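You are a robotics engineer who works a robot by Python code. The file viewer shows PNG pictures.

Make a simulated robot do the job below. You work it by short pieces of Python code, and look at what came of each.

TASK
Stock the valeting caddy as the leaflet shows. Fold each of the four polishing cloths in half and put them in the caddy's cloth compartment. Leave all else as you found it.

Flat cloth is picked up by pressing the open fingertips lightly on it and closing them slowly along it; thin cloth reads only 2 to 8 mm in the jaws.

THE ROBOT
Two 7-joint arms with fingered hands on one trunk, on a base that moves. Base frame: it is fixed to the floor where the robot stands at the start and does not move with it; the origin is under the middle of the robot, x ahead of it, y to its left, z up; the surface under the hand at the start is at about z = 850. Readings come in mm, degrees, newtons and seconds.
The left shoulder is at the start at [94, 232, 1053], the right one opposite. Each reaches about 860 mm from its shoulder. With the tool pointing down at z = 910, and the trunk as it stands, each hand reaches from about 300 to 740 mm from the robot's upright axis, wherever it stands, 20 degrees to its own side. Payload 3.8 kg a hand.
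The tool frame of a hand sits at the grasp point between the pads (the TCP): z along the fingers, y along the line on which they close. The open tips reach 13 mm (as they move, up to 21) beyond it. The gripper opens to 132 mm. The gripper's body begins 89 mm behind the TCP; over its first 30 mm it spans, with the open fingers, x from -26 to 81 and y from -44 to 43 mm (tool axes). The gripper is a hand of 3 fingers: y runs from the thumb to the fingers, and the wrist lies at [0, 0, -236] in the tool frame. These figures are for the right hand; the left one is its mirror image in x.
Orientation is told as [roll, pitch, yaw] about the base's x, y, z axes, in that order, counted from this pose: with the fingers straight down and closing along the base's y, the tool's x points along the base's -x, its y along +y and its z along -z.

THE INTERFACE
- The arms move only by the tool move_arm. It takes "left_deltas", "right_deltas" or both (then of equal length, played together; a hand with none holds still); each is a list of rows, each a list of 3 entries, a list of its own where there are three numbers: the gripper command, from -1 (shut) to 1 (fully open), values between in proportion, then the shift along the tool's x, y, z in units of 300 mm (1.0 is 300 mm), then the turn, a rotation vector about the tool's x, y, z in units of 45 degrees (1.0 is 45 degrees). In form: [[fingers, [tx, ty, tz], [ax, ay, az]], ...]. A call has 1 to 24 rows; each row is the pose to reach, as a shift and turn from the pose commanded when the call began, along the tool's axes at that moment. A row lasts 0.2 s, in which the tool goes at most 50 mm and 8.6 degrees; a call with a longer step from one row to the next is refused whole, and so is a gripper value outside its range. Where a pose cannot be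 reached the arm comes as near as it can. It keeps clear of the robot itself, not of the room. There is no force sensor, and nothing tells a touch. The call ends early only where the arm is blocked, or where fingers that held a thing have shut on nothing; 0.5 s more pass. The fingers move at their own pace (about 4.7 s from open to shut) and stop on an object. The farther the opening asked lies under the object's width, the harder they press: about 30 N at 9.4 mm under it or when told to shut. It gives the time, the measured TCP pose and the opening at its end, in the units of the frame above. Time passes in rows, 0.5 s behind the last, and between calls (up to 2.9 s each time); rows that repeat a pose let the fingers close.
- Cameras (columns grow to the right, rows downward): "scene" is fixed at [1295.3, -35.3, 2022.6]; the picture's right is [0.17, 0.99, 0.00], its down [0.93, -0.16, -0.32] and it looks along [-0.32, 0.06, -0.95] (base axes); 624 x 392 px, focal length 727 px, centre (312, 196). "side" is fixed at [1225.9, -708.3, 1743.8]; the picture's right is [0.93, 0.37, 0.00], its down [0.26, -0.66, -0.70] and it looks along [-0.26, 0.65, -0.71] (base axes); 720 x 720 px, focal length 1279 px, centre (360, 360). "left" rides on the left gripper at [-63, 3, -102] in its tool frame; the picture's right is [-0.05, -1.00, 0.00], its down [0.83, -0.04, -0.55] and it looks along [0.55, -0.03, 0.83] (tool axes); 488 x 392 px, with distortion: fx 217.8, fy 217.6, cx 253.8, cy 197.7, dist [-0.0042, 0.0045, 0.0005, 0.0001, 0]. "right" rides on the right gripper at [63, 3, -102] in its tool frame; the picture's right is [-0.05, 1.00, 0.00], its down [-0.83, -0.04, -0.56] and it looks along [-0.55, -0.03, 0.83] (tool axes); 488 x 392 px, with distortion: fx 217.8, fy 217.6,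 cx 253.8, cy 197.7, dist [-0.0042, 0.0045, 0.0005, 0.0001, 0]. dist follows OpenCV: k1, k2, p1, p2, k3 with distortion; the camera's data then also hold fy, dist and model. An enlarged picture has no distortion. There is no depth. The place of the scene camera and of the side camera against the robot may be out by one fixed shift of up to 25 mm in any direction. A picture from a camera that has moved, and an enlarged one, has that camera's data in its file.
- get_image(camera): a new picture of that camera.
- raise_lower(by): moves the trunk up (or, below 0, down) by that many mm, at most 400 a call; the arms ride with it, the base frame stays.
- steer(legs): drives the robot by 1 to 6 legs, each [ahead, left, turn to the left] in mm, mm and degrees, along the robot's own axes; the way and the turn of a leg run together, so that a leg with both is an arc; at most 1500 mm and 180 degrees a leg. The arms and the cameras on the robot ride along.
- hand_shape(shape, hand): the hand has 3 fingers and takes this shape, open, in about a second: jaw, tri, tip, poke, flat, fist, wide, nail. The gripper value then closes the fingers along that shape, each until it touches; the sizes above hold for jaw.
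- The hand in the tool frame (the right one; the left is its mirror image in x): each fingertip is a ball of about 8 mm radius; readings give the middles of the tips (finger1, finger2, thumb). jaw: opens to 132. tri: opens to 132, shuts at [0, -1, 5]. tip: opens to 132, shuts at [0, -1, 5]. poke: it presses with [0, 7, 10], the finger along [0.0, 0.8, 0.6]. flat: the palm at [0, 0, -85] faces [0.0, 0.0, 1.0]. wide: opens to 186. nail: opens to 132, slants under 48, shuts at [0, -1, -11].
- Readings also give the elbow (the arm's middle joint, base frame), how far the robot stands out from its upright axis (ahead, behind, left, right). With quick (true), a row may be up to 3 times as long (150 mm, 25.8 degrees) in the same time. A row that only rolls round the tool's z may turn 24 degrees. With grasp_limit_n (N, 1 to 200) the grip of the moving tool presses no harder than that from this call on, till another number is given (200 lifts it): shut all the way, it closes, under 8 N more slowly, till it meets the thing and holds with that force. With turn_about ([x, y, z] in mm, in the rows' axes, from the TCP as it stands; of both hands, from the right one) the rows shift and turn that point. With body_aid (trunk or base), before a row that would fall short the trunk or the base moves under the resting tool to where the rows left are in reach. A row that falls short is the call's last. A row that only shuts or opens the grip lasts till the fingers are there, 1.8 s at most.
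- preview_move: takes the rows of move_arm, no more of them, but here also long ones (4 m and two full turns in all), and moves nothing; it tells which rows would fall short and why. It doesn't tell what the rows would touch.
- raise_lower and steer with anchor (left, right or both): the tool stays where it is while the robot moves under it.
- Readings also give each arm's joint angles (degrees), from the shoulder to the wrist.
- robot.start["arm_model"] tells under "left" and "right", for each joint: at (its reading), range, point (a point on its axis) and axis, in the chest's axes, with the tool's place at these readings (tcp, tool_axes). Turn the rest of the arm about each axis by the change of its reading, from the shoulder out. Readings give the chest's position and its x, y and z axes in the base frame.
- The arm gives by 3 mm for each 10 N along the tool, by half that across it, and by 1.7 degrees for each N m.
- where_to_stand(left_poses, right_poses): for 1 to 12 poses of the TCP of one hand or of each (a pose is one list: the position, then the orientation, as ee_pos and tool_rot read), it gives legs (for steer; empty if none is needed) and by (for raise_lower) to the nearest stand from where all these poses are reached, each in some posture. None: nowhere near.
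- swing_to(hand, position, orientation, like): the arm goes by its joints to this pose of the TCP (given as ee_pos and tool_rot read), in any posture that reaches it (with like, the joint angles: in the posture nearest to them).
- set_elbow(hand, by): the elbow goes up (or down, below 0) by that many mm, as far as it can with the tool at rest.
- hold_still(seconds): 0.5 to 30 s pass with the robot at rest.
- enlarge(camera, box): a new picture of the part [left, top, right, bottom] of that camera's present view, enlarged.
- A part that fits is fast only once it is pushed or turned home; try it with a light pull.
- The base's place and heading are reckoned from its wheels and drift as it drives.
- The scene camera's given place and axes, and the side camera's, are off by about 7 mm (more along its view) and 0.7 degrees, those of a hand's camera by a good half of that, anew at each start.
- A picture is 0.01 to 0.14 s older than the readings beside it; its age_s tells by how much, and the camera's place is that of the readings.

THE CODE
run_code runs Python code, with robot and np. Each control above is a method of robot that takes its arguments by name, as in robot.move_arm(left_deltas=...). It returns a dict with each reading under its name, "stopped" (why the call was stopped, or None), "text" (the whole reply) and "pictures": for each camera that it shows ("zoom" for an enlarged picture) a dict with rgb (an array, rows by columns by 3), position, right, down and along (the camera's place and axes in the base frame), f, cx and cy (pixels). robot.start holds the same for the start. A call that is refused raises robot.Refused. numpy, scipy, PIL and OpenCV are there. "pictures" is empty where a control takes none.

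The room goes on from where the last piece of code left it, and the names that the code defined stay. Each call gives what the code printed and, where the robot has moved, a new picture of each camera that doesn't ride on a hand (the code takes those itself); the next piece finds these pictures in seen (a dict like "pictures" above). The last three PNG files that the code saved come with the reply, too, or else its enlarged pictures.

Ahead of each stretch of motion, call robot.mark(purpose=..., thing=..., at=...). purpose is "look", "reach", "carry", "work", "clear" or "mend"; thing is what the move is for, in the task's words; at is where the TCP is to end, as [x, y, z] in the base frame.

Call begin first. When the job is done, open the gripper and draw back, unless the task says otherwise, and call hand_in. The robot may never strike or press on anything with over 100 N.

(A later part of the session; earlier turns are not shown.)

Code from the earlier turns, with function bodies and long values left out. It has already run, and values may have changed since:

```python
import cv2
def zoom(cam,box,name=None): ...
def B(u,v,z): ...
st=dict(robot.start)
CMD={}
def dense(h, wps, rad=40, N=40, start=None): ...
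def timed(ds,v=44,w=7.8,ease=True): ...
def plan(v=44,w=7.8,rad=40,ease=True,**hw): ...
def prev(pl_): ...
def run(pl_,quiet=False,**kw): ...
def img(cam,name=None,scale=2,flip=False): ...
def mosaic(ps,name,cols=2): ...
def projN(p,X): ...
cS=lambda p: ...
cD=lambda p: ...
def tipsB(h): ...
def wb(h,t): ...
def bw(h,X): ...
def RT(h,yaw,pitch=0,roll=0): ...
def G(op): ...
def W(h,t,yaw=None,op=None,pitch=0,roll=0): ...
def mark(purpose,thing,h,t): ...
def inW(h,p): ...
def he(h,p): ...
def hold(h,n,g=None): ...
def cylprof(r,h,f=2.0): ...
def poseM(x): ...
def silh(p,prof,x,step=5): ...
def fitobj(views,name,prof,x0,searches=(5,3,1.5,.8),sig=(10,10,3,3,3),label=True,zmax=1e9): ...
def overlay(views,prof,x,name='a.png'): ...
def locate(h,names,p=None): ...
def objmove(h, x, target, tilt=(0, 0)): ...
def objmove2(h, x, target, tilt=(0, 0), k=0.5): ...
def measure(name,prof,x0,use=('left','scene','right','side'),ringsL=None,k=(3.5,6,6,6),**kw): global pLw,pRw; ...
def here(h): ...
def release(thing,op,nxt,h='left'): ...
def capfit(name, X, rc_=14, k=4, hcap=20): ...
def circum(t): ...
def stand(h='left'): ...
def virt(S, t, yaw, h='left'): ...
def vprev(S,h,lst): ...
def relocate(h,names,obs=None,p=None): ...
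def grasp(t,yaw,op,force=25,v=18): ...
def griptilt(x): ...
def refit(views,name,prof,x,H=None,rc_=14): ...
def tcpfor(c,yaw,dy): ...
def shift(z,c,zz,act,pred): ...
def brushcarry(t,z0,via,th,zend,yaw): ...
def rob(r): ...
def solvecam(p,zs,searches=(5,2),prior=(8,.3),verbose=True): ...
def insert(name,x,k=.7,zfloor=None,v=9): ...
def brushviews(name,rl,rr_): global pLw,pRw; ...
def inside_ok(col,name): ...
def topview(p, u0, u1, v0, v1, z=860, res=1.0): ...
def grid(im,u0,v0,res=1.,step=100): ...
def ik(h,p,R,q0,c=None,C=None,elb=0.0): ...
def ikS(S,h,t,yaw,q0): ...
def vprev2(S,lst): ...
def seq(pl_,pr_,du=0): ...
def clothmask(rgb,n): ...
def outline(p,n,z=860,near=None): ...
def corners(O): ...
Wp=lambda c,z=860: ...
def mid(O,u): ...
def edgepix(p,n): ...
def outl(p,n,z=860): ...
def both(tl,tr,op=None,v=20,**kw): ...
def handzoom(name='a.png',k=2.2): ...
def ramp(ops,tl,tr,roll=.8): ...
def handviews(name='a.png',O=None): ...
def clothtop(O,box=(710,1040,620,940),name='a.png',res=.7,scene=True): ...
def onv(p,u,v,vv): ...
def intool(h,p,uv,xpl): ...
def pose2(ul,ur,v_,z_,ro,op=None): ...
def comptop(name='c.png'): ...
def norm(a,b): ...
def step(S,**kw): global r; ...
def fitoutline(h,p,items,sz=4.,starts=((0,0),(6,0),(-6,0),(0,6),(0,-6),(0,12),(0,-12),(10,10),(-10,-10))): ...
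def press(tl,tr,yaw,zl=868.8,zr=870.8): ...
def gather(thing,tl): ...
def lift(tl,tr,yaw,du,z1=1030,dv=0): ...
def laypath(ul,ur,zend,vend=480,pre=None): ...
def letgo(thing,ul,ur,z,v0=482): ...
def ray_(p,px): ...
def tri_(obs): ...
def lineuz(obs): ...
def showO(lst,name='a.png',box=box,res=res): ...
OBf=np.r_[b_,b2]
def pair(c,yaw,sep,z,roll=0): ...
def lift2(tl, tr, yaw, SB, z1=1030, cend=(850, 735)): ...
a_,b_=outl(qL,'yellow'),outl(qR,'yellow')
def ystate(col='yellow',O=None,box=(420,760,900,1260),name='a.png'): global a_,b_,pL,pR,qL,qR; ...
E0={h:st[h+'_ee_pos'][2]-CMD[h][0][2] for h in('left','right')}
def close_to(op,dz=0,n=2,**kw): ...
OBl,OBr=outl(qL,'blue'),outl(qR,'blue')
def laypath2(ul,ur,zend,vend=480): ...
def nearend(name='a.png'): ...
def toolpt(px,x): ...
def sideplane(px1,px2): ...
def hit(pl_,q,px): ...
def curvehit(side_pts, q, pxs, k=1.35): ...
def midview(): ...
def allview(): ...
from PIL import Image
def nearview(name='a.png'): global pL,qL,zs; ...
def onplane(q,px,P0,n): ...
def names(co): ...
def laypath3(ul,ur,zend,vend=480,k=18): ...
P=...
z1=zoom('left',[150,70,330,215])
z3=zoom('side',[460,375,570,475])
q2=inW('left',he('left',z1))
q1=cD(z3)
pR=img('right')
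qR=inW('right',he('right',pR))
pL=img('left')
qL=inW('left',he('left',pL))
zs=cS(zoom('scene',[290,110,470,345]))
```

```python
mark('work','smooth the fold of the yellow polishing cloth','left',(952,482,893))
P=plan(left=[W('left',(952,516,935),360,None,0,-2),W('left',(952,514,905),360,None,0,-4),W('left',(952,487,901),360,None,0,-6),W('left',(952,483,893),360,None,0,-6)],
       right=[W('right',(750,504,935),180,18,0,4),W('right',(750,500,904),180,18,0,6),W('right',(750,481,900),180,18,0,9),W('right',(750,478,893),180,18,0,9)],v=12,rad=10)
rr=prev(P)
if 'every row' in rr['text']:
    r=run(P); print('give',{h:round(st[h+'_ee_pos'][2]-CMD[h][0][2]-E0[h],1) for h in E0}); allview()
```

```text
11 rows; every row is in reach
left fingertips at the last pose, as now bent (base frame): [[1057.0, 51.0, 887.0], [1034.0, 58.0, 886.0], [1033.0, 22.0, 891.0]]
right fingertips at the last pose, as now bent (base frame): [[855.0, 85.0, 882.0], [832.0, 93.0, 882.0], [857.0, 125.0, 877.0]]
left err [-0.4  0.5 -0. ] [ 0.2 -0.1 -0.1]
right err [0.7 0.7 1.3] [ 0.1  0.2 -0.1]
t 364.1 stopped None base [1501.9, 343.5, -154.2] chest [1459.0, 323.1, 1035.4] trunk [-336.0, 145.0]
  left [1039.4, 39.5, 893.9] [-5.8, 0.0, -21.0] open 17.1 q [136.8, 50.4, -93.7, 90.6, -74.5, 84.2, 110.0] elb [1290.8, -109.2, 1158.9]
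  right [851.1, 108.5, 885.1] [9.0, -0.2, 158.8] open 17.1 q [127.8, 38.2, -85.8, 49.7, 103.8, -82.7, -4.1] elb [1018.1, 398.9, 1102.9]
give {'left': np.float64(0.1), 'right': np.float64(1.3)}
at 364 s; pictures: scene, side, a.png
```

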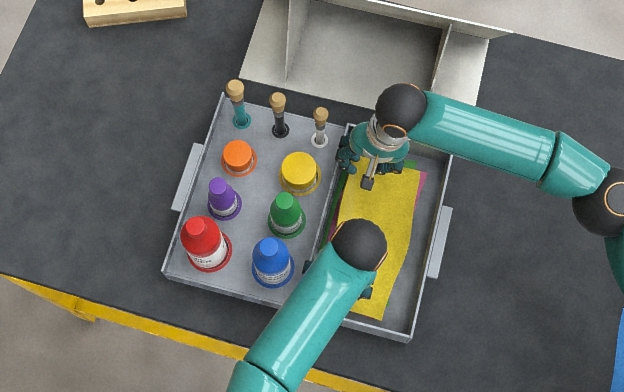

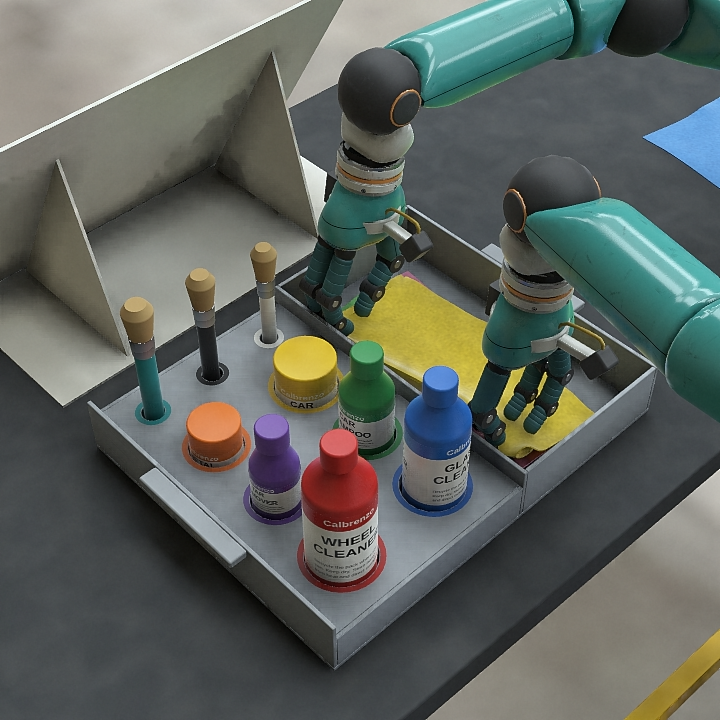

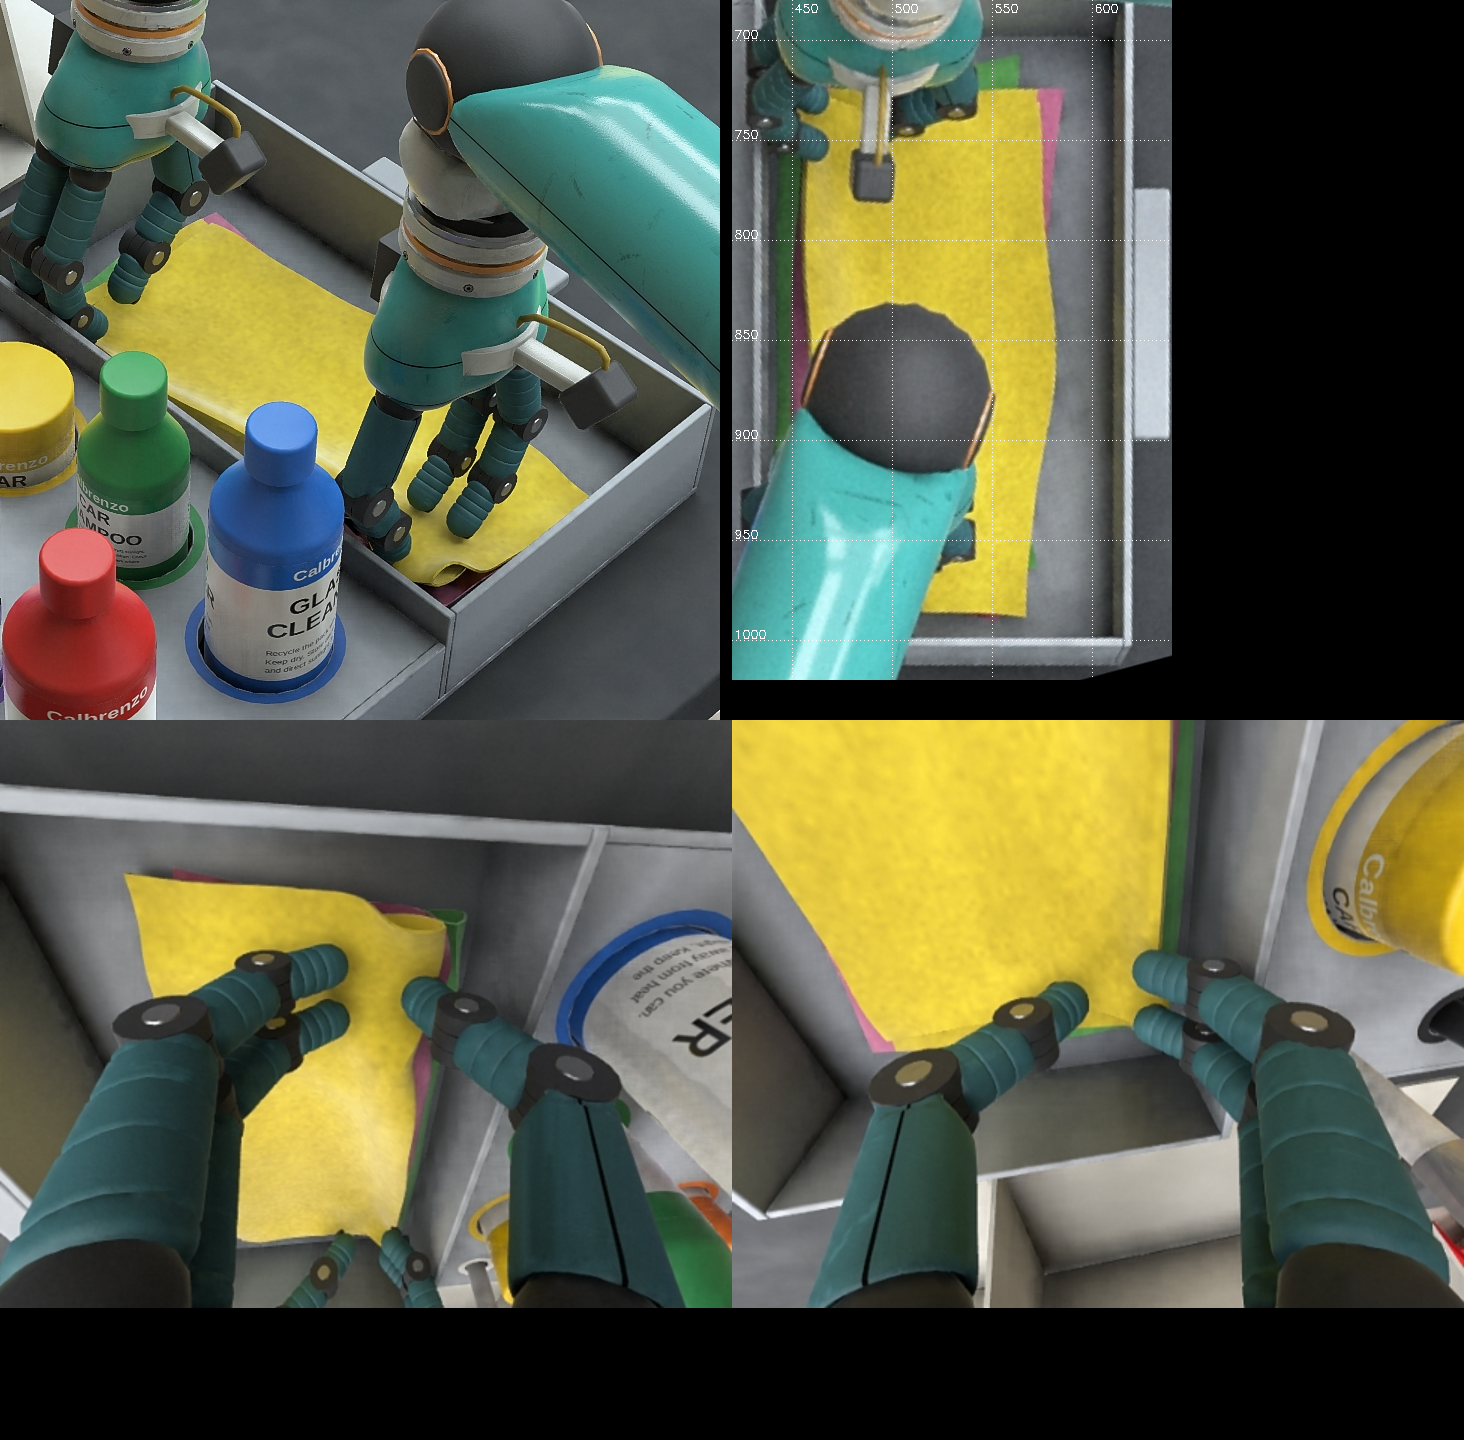

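```python
print(r['text'])
print(corners(OBl),corners(OBr),corners(OBf))
```

```text
time_s: 364.1
left_ee_pos: [1039.4, 39.5, 893.9]
left_tool_rot: [-5.8, 0.0, -21.0]
left_opening: 17.1
left_shape: jaw
left_fingertips: [[-12.2, 17.9, 5.6], [12.1, 16.9, 6.0], [0.1, -17.9, 5.5]]
left_joint angles: [136.8, 50.4, -93.7, 90.6, -74.5, 84.2, 110.0]
left_elbow: [1290.8, -109.2, 1158.9]
right_ee_pos: [851.1, 108.5, 885.1]
right_tool_rot: [9.0, -0.2, 158.8]
right_opening: 17.1
right_shape: jaw
right_fingertips: [[12.4, 14.9, 5.2], [-12.2, 15.1, 5.4], [-0.2, -17.8, 4.1]]
right_joint angles: [127.8, 38.2, -85.8, 49.7, 103.8, -82.7, -4.1]
right_elbow: [1018.1, 398.9, 1102.9]
left joints allow a turn about the tool's z of: [280.0, -60.0]
right joints allow a turn about the tool's z of: [180.0, -160.0]
trunk travel left (down, up): [-336.0, 145.0]
robot x, y, heading: [1501.9, 343.5, -154.2]
stands out: [740.0, 280.0, 390.0, 330.0]
chest position: [1459.0, 323.1, 1035.4]
chest axes: [[-0.7788, -0.3762, -0.5019], [0.4348, -0.9005, 0.0002], [-0.4521, -0.218, 0.8649]]
[[ 743.2  951.9]
 [ 758.1 1074. ]
 [1020.  1189.2]
 [1014.1 1028.9]] [[ 755.5 1102.5]
 [ 756.6 1208.9]
 [ 806.2 1202. ]
 [ 755.5 1102.5]] [[ 741.3  953.5]
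 [ 760.3 1212.3]
 [1008.9 1009.5]
 [1000.6  933.7]]
at 364 s; pictures: none, as the robot has not moved
```

```python
for hd in (175,185,195):
    S_=(1274.7,932.5,hd); print(hd)
    ql=np.array(st['left_joint angles']); qr=np.array(st['right_joint angles'])
    for z_ in (985,870):
        ql=ikS(S_,'left',(875,965,z_),268,ql); qr=ikS(S_,'right',(886,1178,z_),88,qr)
```

```text
175
   left (875, 965, 985) rf [401.   2.] q [144.  49. -80. 106. -62.  90.  92.] err 0.0 elbow [ 880.  666. 1203.]
   right (886, 1178, 985) rf [ 409. -211.] q [144.  85. -86. 121. 119. -94.  63.] err 0.0 elbow [1050. 1425. 1182.]
   left (875, 965, 870) rf [401.   2.] q [134.  47. -87. 114. -74.  80.  97.] err 0.0 elbow [ 857.  670. 1149.]
   right (886, 1178, 870) rf [ 409. -211.] q [132.  85. -92. 129. 105. -80.  67.] err 0.0 elbow [1037. 1433. 1147.]
185
   left (875, 965, 985) rf [395. -67.] q [145.  36. -78.  96. -63.  91.  85.] err 0.0 elbow [ 916.  669. 1199.]
   right (886, 1178, 985) rf [ 366. -278.] q [140. 100. -81. 128. 120. -99.  67.] err 0.0 elbow [1031. 1432. 1157.]
   left (875, 965, 870) rf [395. -67.] q [136.  34. -85. 104. -74.  80.  90.] err 0.0 elbow [ 894.  669. 1144.]
   right (886, 1178, 870) rf [ 366. -278.] q [128. 101. -89. 137. 105. -82.  69.] err 0.0 elbow [1029. 1439. 1135.]
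195
   left (875, 965, 985) rf [ 378. -135.] q [146.  25. -77.  86. -64.  92.  77.] err 0.0 elbow [ 956.  678. 1195.]
   right (886, 1178, 985) rf [ 312. -338.] q [ 135.  117.  -73.  134.  123. -103.   68.] err 0.0 elbow [1024. 1429. 1134.]
   left (875, 965, 870) rf [ 378. -135.] q [137.  22. -84.  94. -73.  81.  82.] err 0.0 elbow [ 935.  674. 1140.]
   right (886, 1178, 870) rf [ 312. -338.] q [124. 120. -87. 144. 105. -84.  67.] err 0.0 elbow [1037. 1435. 1127.]
at 364 s; pictures: none, as the robot has not moved
```

```python
SA=(1274.7,932.5,178.); SB=(1274.7,932.5,226.7)
PL=(875,965); PR=(886,1178)
tL,yL=virt(SA,(*PL,985),268,'left'); tR,yR=virt(SA,(*PR,985),88,'right'); print(tL,yL,tR,yR)
mark('clear','yellow polishing cloth','left',tL)
P1=plan(left=[W('left',(952,484,912),360,None,0,-6)],right=[W('right',(750,480,912),180,None,0,8)],v=10,ease=False)
ds=[dense('left',[W('left',(954,495,975),358,30,0,0),W('left',tL,yL,44)],45,start=P1['left'][-1]),dense('right',[W('right',(752,495,975),178,30,0,0),W('right',tR,yR,44)],45,start=P1['right'][-1])]
P2=timed(ds,v=38); P={h:P1[h]+p_ for h,p_ in zip(('left','right'),P2)}
rr=prev(P)
if 'every row' in rr['text']:
    r=run(P); comptop('a.png')
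```

```text
(np.float64(986.7141673738986), np.float64(653.5462194355969), 985) -43.25344312741092 (np.float64(832.280193979845), np.float64(800.9077260556104), 985) -223.07604211747886
13 rows; every row is in reach
left fingertips at the last pose, as now bent (base frame): [[1155.0, 183.0, 981.0], [1143.0, 204.0, 980.0], [1117.0, 178.0, 981.0]]
right fingertips at the last pose, as now bent (base frame): [[1035.0, 361.0, 972.0], [1025.0, 383.0, 972.0], [1060.0, 387.0, 973.0]]
left err [-0.1 -0.4  0.1] [-0.2  0.1  0.2]
right err [-0.2 -0.8  1.8] [-0.1  0.3 -0.1]
t 367.2 stopped None base [1501.9, 343.4, -154.2] chest [1458.7, 322.6, 1035.0] trunk [-336.0, 145.0]
  left [1133.1, 185.4, 986.0] [-0.2, -0.1, -64.0] open 41.9 q [145.4, 45.2, -79.4, 103.2, -61.4, 90.8, 90.2] elb [1286.9, -70.1, 1204.1]
  right [1043.4, 378.6, 977.6] [0.3, 0.0, 115.7] open 44.0 q [142.0, 89.8, -83.6, 123.9, 118.6, -95.5, 65.4] elb [1064.9, 673.9, 1171.1]
at 367 s; pictures: scene, side, a.png
```

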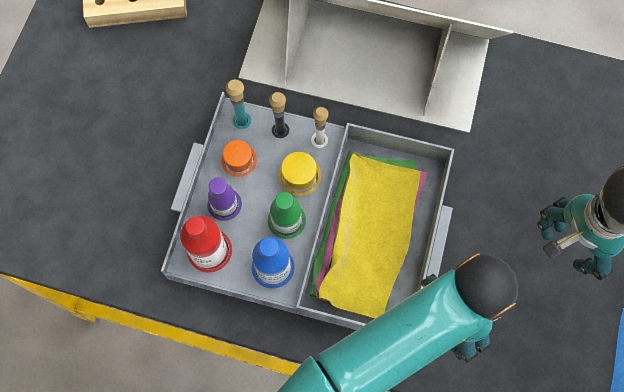

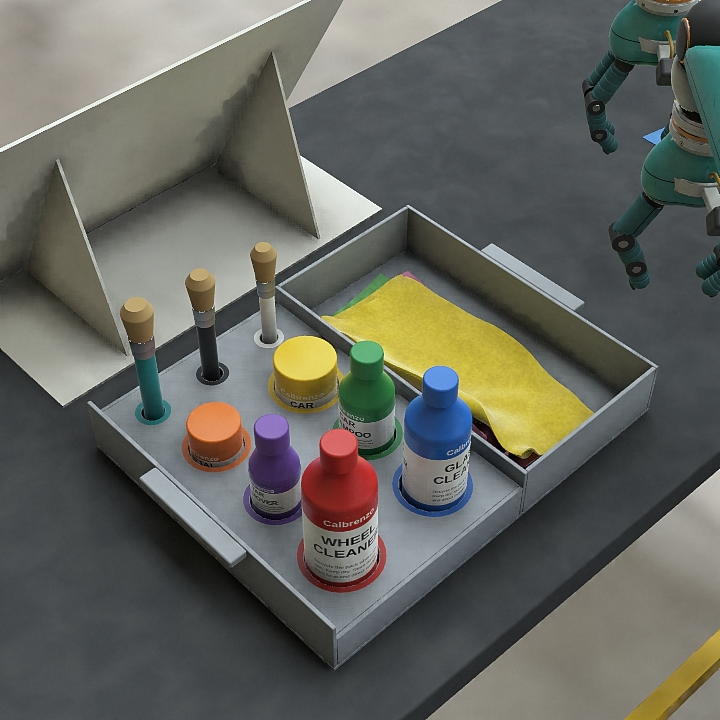

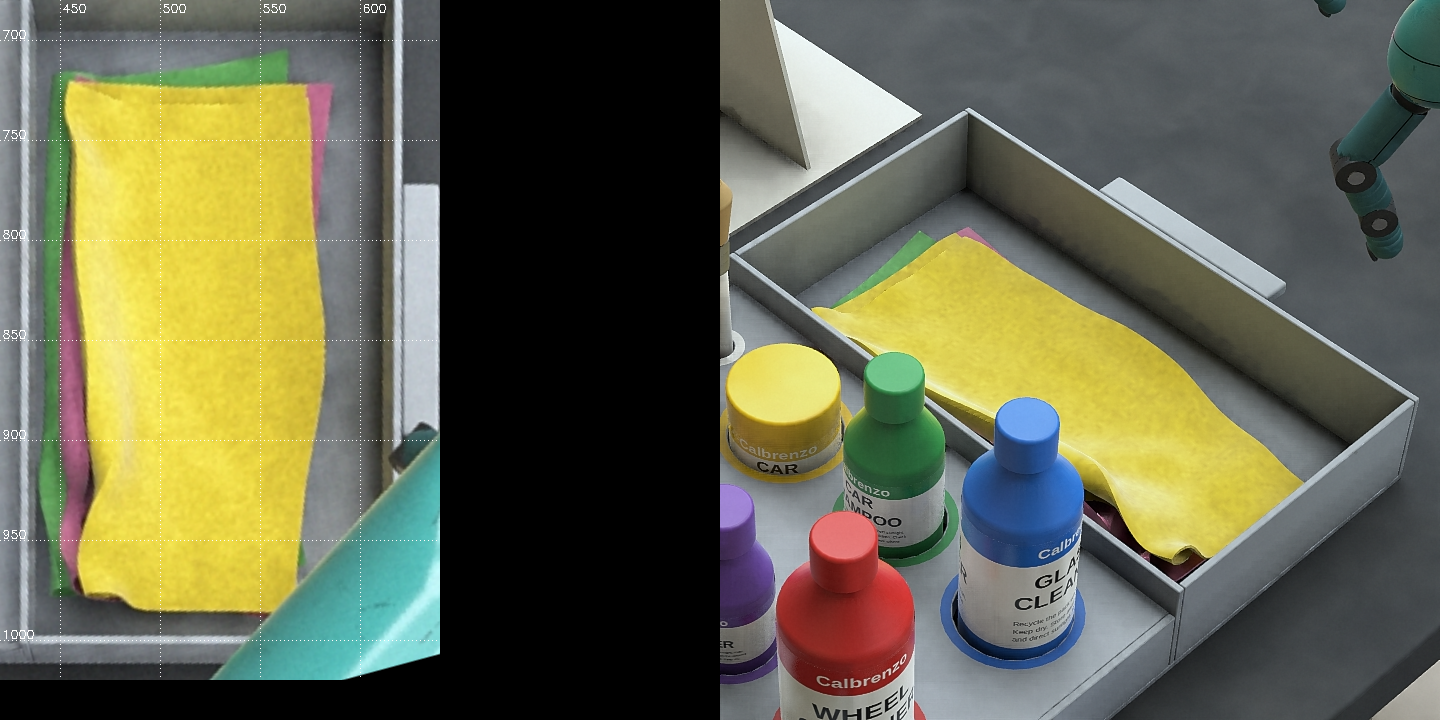

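```python
robot.mark(purpose='reach',thing='blue polishing cloth',at=wb('left',(*PL,985)).round(1).tolist())
r=step(SA); print(here('left'),here('right'))
handviews('a.png',np.r_[OBl,OBr,OBf])
```

```text
leg [  0.  -0. -49.] clear 202.69999920821988
t 369.8 stopped None base [1502.6, 342.9, 155.6] chest [1458.2, 363.9, 1035.3] trunk [-336.0, 146.0]
  left [1144.5, 526.4, 985.8] [-0.2, -0.1, -114.1] open 41.9 q [145.4, 45.2, -79.4, 103.2, -61.3, 90.8, 90.2] elb [1047.0, 245.0, 1204.0]
  right [1235.1, 718.8, 977.2] [0.1, -0.1, 65.7] open 44.0 q [142.0, 89.8, -83.7, 123.8, 118.7, -95.5, 65.3] elb [1475.2, 891.9, 1171.1]
(np.float64(1275.57449219588), np.float64(932.3004447450016), np.float64(176.54655687258906))
[875.5 975.7 984.9] [ 888.6 1186.5  986.4]
at 370 s; pictures: scene, side, a.png
```

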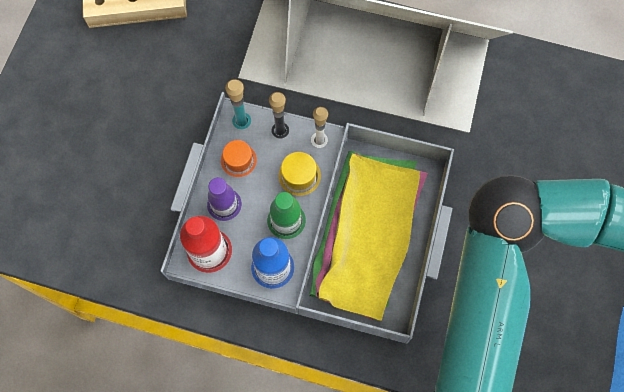

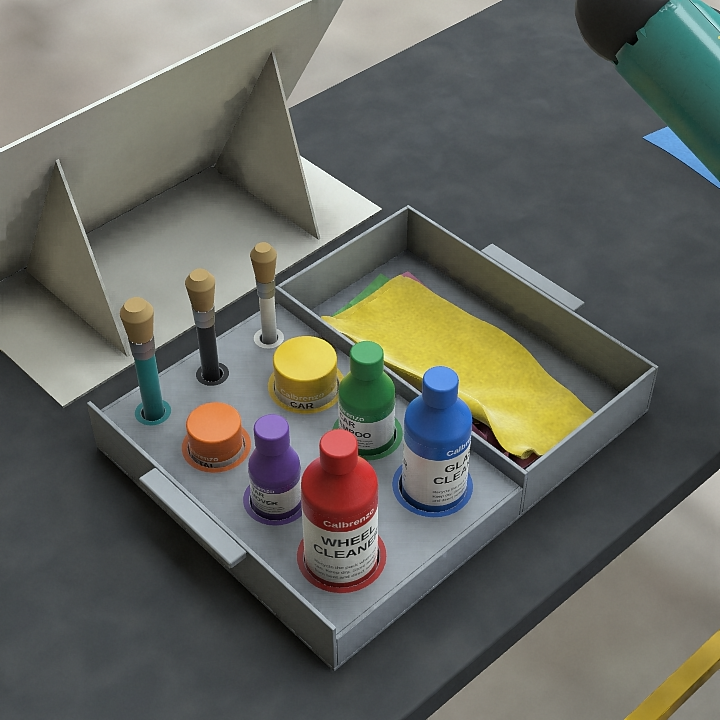

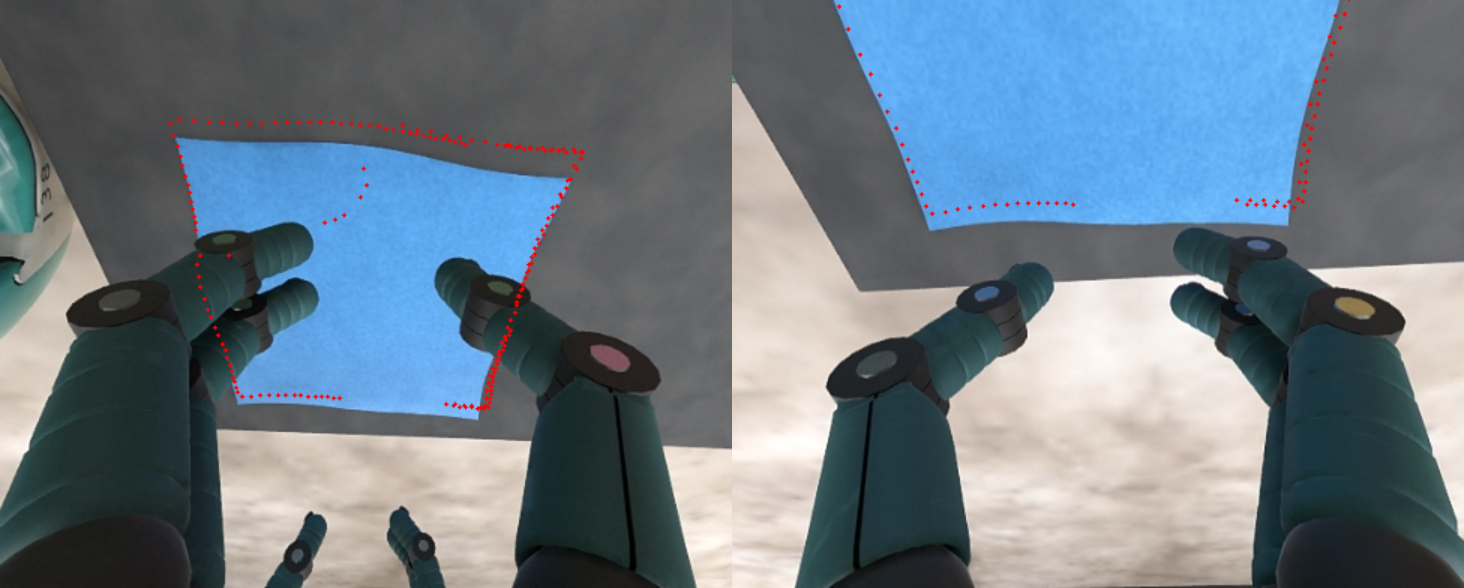

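```python
pL=img('left'); pR=img('right')
OB=np.r_[OBl,OBr,OBf]
qL=fitoutline('left',pL,[('blue',OB)],sz=2.)
aL=outl(qL,'blue',859); CL=corners(aL); print(CL, [round(np.linalg.norm(CL[i]-CL[(i+1)%4]),1) for i in range(4)])
qR=fitoutline('right',pR,[('blue',aL)],sz=4.)
aR=outl(qR,'blue',859); print(corners(aR))
print(stand('left'),stand('right'),here('left'),here('right'))
Image.fromarray(showO([(OB,(120,120,120)),(aL,(0,255,0)),(aR,(255,0,0))],box=(720,1040,900,1240),res=.35)).save('a.png')
```

```text
left fix [  1.3 -13.4  -1.2] yaw 1.42 tcp [875.3 962.3 983.7] zoff -2.1
[[ 744.2  953.5]
 [ 758.5 1213.3]
 [1019.  1191. ]
 [1001.3  933.9]] [np.float64(260.3), np.float64(261.4), np.float64(257.7), np.float64(257.9)]
right fix [ -4.4 -10.8  -1.1] yaw 0.42 tcp [ 883.7 1175.8  985.3] zoff 8.1
[[ 756.2 1093.4]
 [ 758.3 1213.5]
 [1020.  1190.5]
 [1017.3 1067.2]]
(np.float64(1276.2978341768571), np.float64(928.8696921083415), np.float64(177.96267430663954)) (np.float64(1270.5431129889055), np.float64(924.3890220704144), np.float64(177.1389754167761)) [875.3 962.3 983.7] [ 883.7 1175.8  985.3]
at 370 s; pictures: a.png
```

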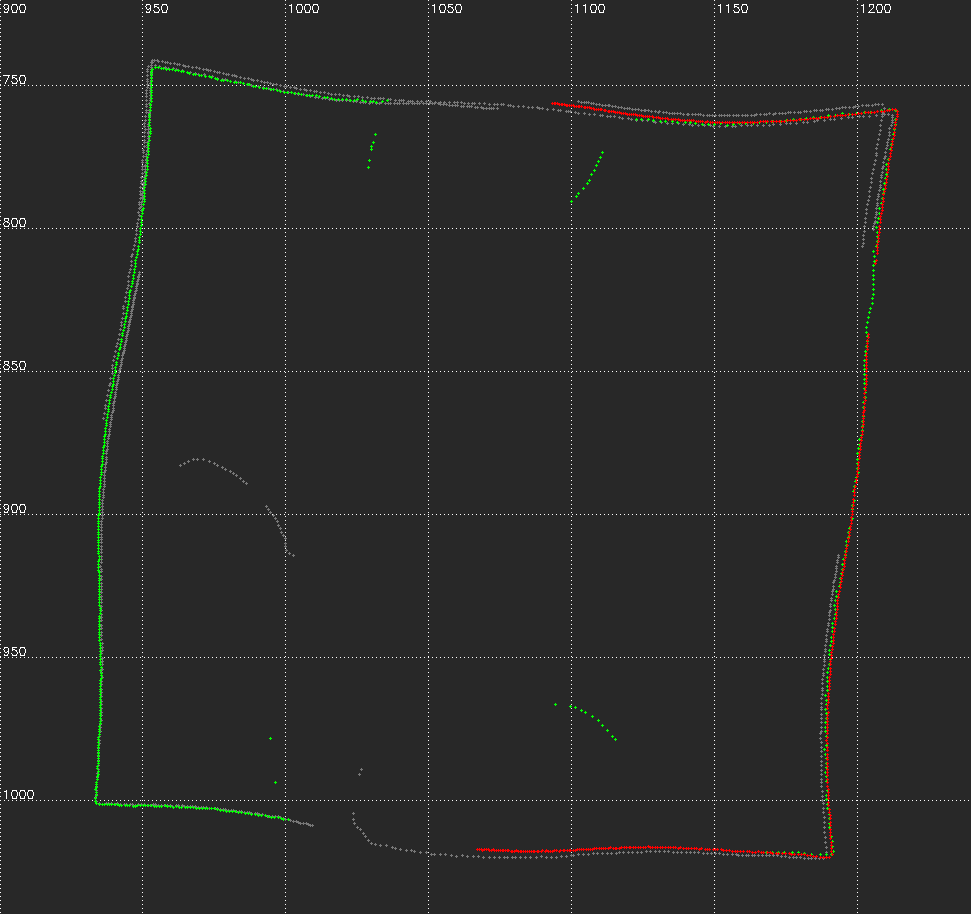

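```python
OBn=np.r_[aL,aR]
PL=(874.3,961.5); PR=(889.7,1175.5)
robot.mark(purpose='reach',thing='blue polishing cloth',at=wb('left',(*PL,870)).round(1).tolist())
P=plan(left=[W('left',(*PL,930),265,44,0,.8),W('left',(*PL,886),265,44,0,.8)],right=[W('right',(*PR,932),85,44,0,.8),W('right',(*PR,888),85,44,0,.8)],v=24)
rr=prev(P)
def bstate(name='a.png',zl=859,zr=859):
    global pL,pR,qL,qR,a_,b_
    pL,pR=img('left'),img('right'); qL=inW('left',he('left',pL)); qR=inW('right',he('right',pR)); a_,b_=outl(qL,'blue',zl),outl(qR,'blue',zr)
    mosaic([cv2.resize(pL['rgb'],None,fx=1.6,fy=1.6),cv2.resize(pR['rgb'],None,fx=1.6,fy=1.6),showO([(OBn,(120,120,120)),(a_,(0,255,0)),(b_,(255,0,0))],box=(720,1040,900,1240),res=.45)],name,2)
    print(st['left_fingertips'],st['right_fingertips']); print(corners(a_),corners(b_))
if 'every row' in rr['text']:
    r=run(P); bstate()
```

```text
6 rows; every row is in reach
left fingertips at the last pose, as now bent (base frame): [[1165.0, 502.0, 884.0], [1176.0, 523.0, 883.0], [1116.0, 540.0, 883.0]]
right fingertips at the last pose, as now bent (base frame): [[1208.0, 719.0, 874.0], [1219.0, 741.0, 875.0], [1268.0, 703.0, 875.0]]
left err [-0.   0.2 -0.2] [ 0.1 -0.   0.3]
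right err [-0.2  0.  -0.8] [-0.2 -0.   0.2]
t 371.4 stopped None base [1502.6, 342.9, 155.6] chest [1458.2, 364.1, 1035.3] trunk [-336.0, 146.0]
  left [1143.2, 526.2, 887.9] [0.8, 0.1, -117.1] open 41.9 q [136.1, 43.7, -84.0, 109.6, -71.1, 82.3, 90.7] elb [1025.9, 252.0, 1154.1]
  right [1240.3, 716.3, 879.1] [0.7, 0.2, 63.7] open 44.0 q [130.2, 90.9, -87.6, 133.0, 106.1, -83.1, 70.7] elb [1475.0, 902.9, 1141.0]
[[-12.0, 29.7, 5.3], [11.9, 30.4, 4.9], [0.5, -30.5, 4.5]] [[11.9, 29.5, 6.1], [-13.1, 29.6, 4.8], [0.4, -30.8, 4.4]]
[[ 745.1  952.1]
 [ 764.5 1211.6]
 [1009.2 1187.7]
 [ 998.8  932. ]] [[ 763.7 1137.1]
 [ 760.1 1213.5]
 [1021.1 1190.7]
 [1017.5 1117. ]]
at 371 s; pictures: scene, side, a.png
```

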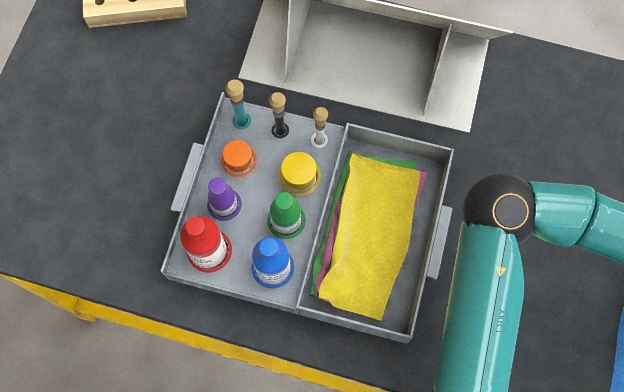

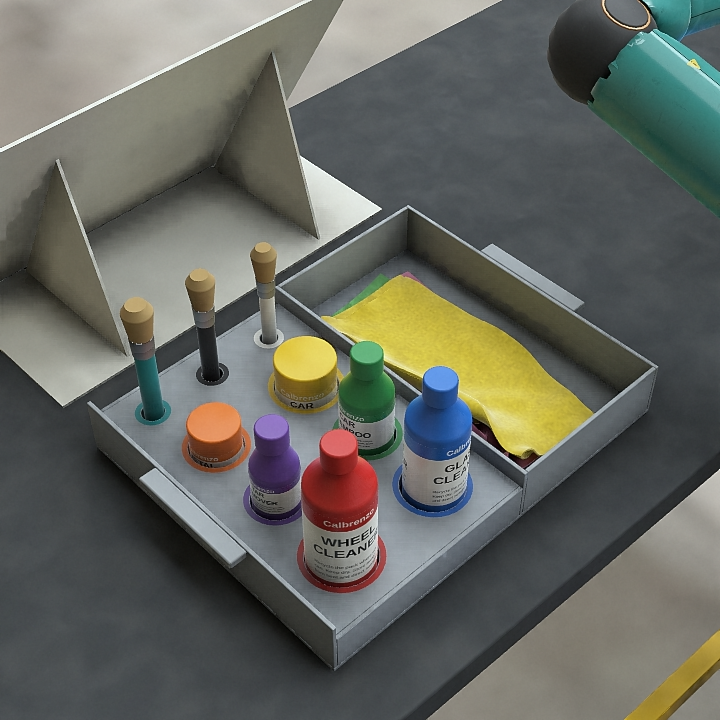

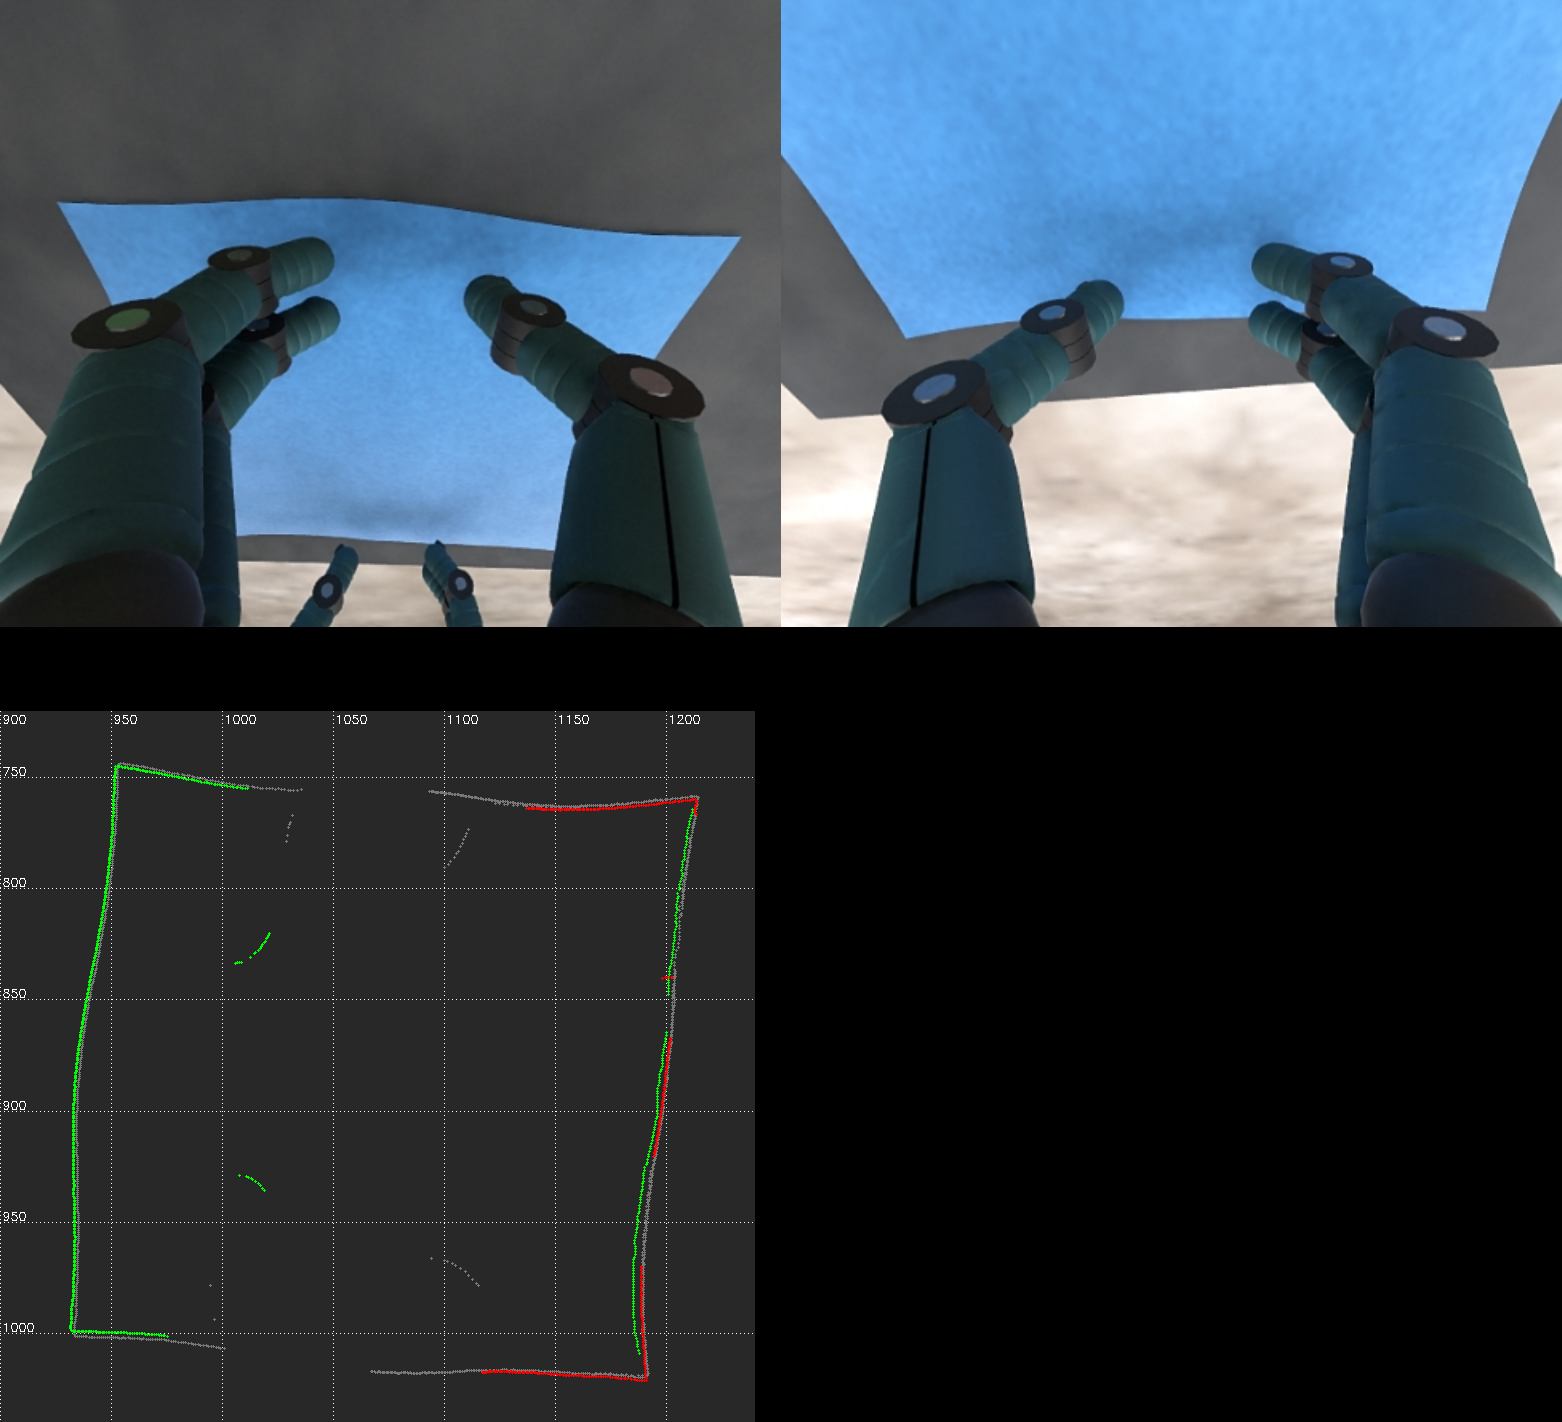

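```python
PL=(873.7,961); PR=(890.7,1175.5)
P=plan(left=[W('left',(*PL,876),265,None,0,.8),W('left',(*PL,865.4),265,None,0,.8)],right=[W('right',(*PR,879),85,None,0,.8),W('right',(*PR,869.3),85,None,0,.8)],v=8,rad=0)
r=run(P); print('give',{h:round(st[h+'_ee_pos'][2]-CMD[h][0][2]-E0[h],1) for h in E0},bw('left',st['left_ee_pos']),bw('right',st['right_ee_pos'])); bstate(zl=855,zr=858)
```

```text
left err [0.2 0.6 1.3] [0.3 0.2 0.2]
right err [-0.2  0.2  1.6] [-0.2  0.1  0.2]
t 372.9 stopped None base [1502.6, 342.9, 155.6] chest [1458.6, 363.8, 1035.7] trunk [-336.0, 146.0]
  left [1142.7, 526.4, 868.8] [0.5, 0.2, -117.2] open 43.7 q [134.4, 43.2, -85.2, 110.5, -73.6, 80.6, 91.6] elb [1022.9, 254.9, 1145.1]
  right [1241.3, 716.1, 862.8] [0.8, 0.2, 63.7] open 44.3 q [129.8, 90.6, -90.6, 133.9, 103.6, -80.5, 71.3] elb [1473.0, 903.0, 1139.0]
give {'left': np.float64(1.4), 'right': np.float64(1.6)} [873.6 961.6 866.7] [ 890.5 1175.6  870.9]
[[-12.0, 29.7, 5.3], [11.9, 30.4, 4.9], [-0.6, -31.5, 3.7]] [[11.9, 29.5, 6.1], [-13.1, 29.6, 4.8], [0.4, -30.8, 4.4]]
[[ 744.3  953.4]
 [ 769.8 1221.4]
 [1002.1 1194.8]
 [1001.9  932.4]] [[ 763.4 1170.9]
 [ 759.1 1213.7]
 [1022.8 1191.1]
 [1018.9 1136. ]]
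at 373 s; pictures: scene, side, a.png
```

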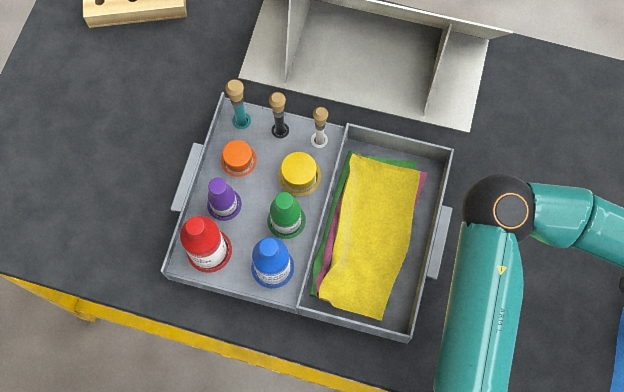

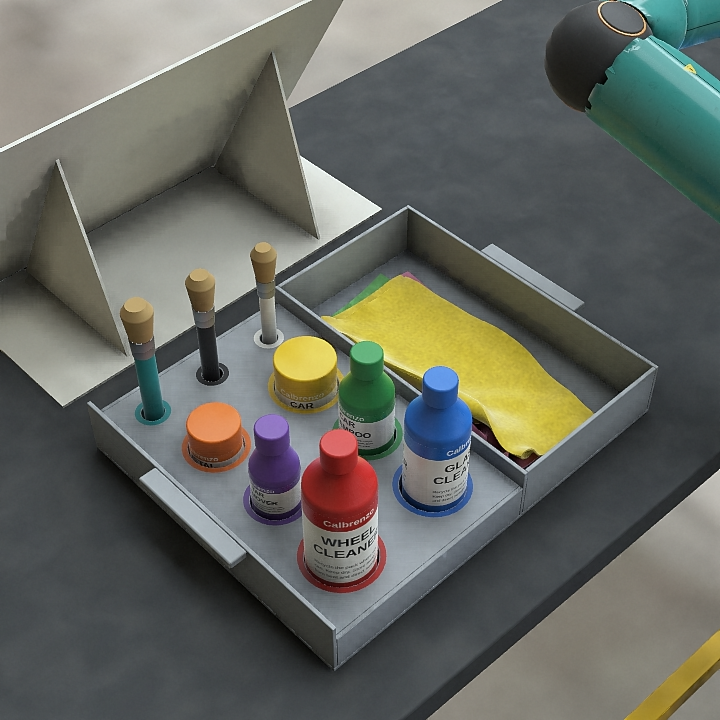

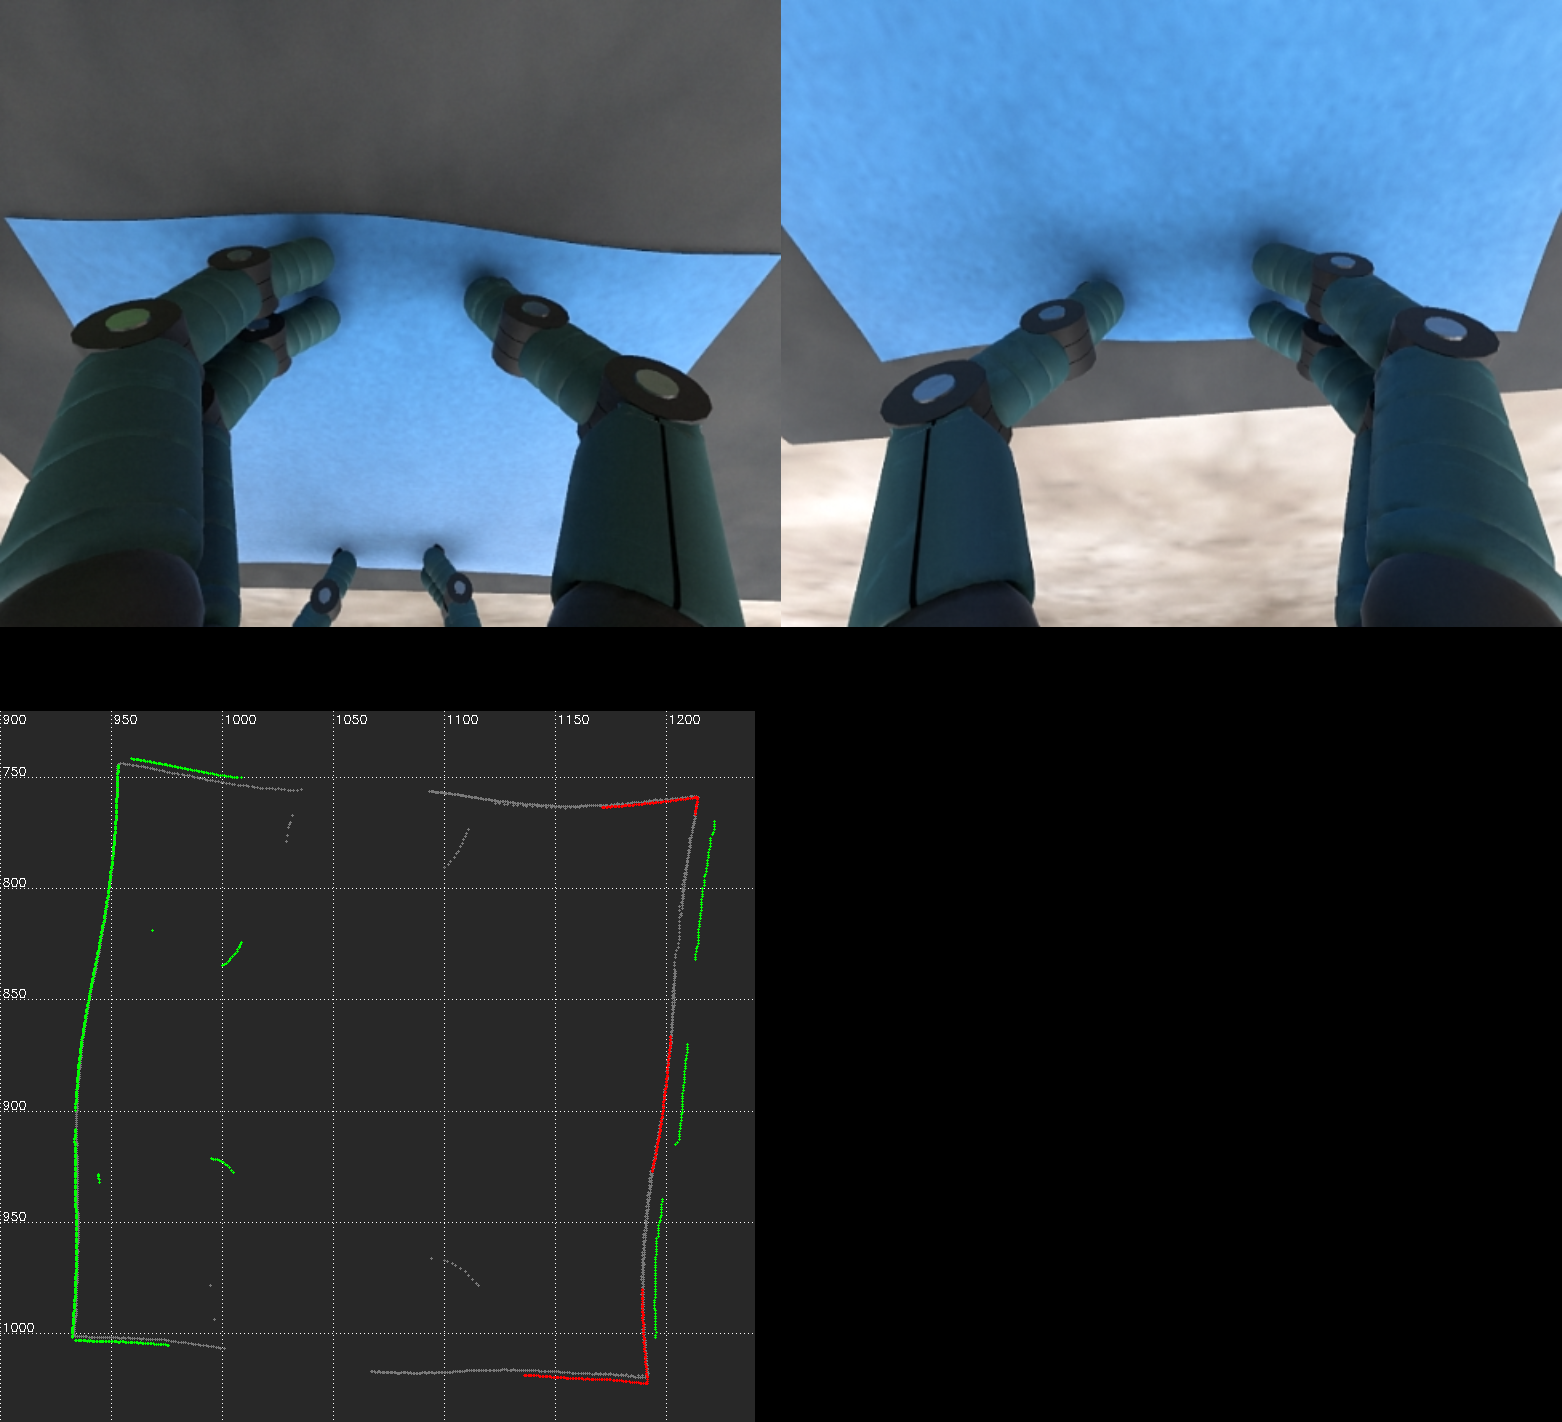

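```python
robot.mark(purpose='work',thing='fold the blue polishing cloth',at=wb('left',(*PL,866)).round(1).tolist())
ops=[(44,0),(40,0.1),(36,.2),(32,.3),(28,.4),(24,.5),(20,.6),(16,.8),(12,1.),(0,1.3),(0,1.3)]
Pg={'left':[(wb('left',(*PL,864.4-dz)),RT('left',265,0,.6),G(o)) for o,dz in ops],'right':[(wb('right',(*PR,869.2-dz)),RT('right',85,0,.9),G(o)) for o,dz in ops]}
r=run(Pg,grasp_limit_n=20); bstate(zl=855,zr=858)
```

```text
left err [0.7 0.1 1.5] [ 0.1 -0.3  0.3]
right err [-0.6  0.3  1.2] [-0.   0.1 -0.2]
t 377.4 stopped None base [1502.6, 342.9, 155.6] chest [1458.5, 363.8, 1035.7] trunk [-336.0, 146.0]
  left [1143.2, 525.9, 866.7] [0.8, 0.2, -117.1] open 8.1 q [134.1, 43.1, -85.3, 110.4, -73.6, 80.5, 91.6] elb [1023.1, 254.9, 1143.1]
  right [1240.9, 716.2, 861.0] [1.0, 0.1, 63.3] open 10.2 q [129.7, 90.6, -90.7, 134.1, 103.2, -80.2, 71.9] elb [1473.0, 903.0, 1139.0]
[[-11.7, 9.0, 3.8], [12.1, 7.6, 2.6], [-0.2, -6.0, 1.2]] [[12.0, 8.0, 3.5], [-11.8, 8.6, 2.4], [0.1, -7.2, 1.6]]
[[ 774.1  947.5]
 [ 785.1 1218. ]
 [ 986.9 1197.2]
 [ 996.4  935.2]] [[ 787.2 1116.5]
 [ 784.9 1208.7]
 [ 999.6 1193.5]
 [1002.9 1120. ]]
at 377 s; pictures: scene, side, a.png
```

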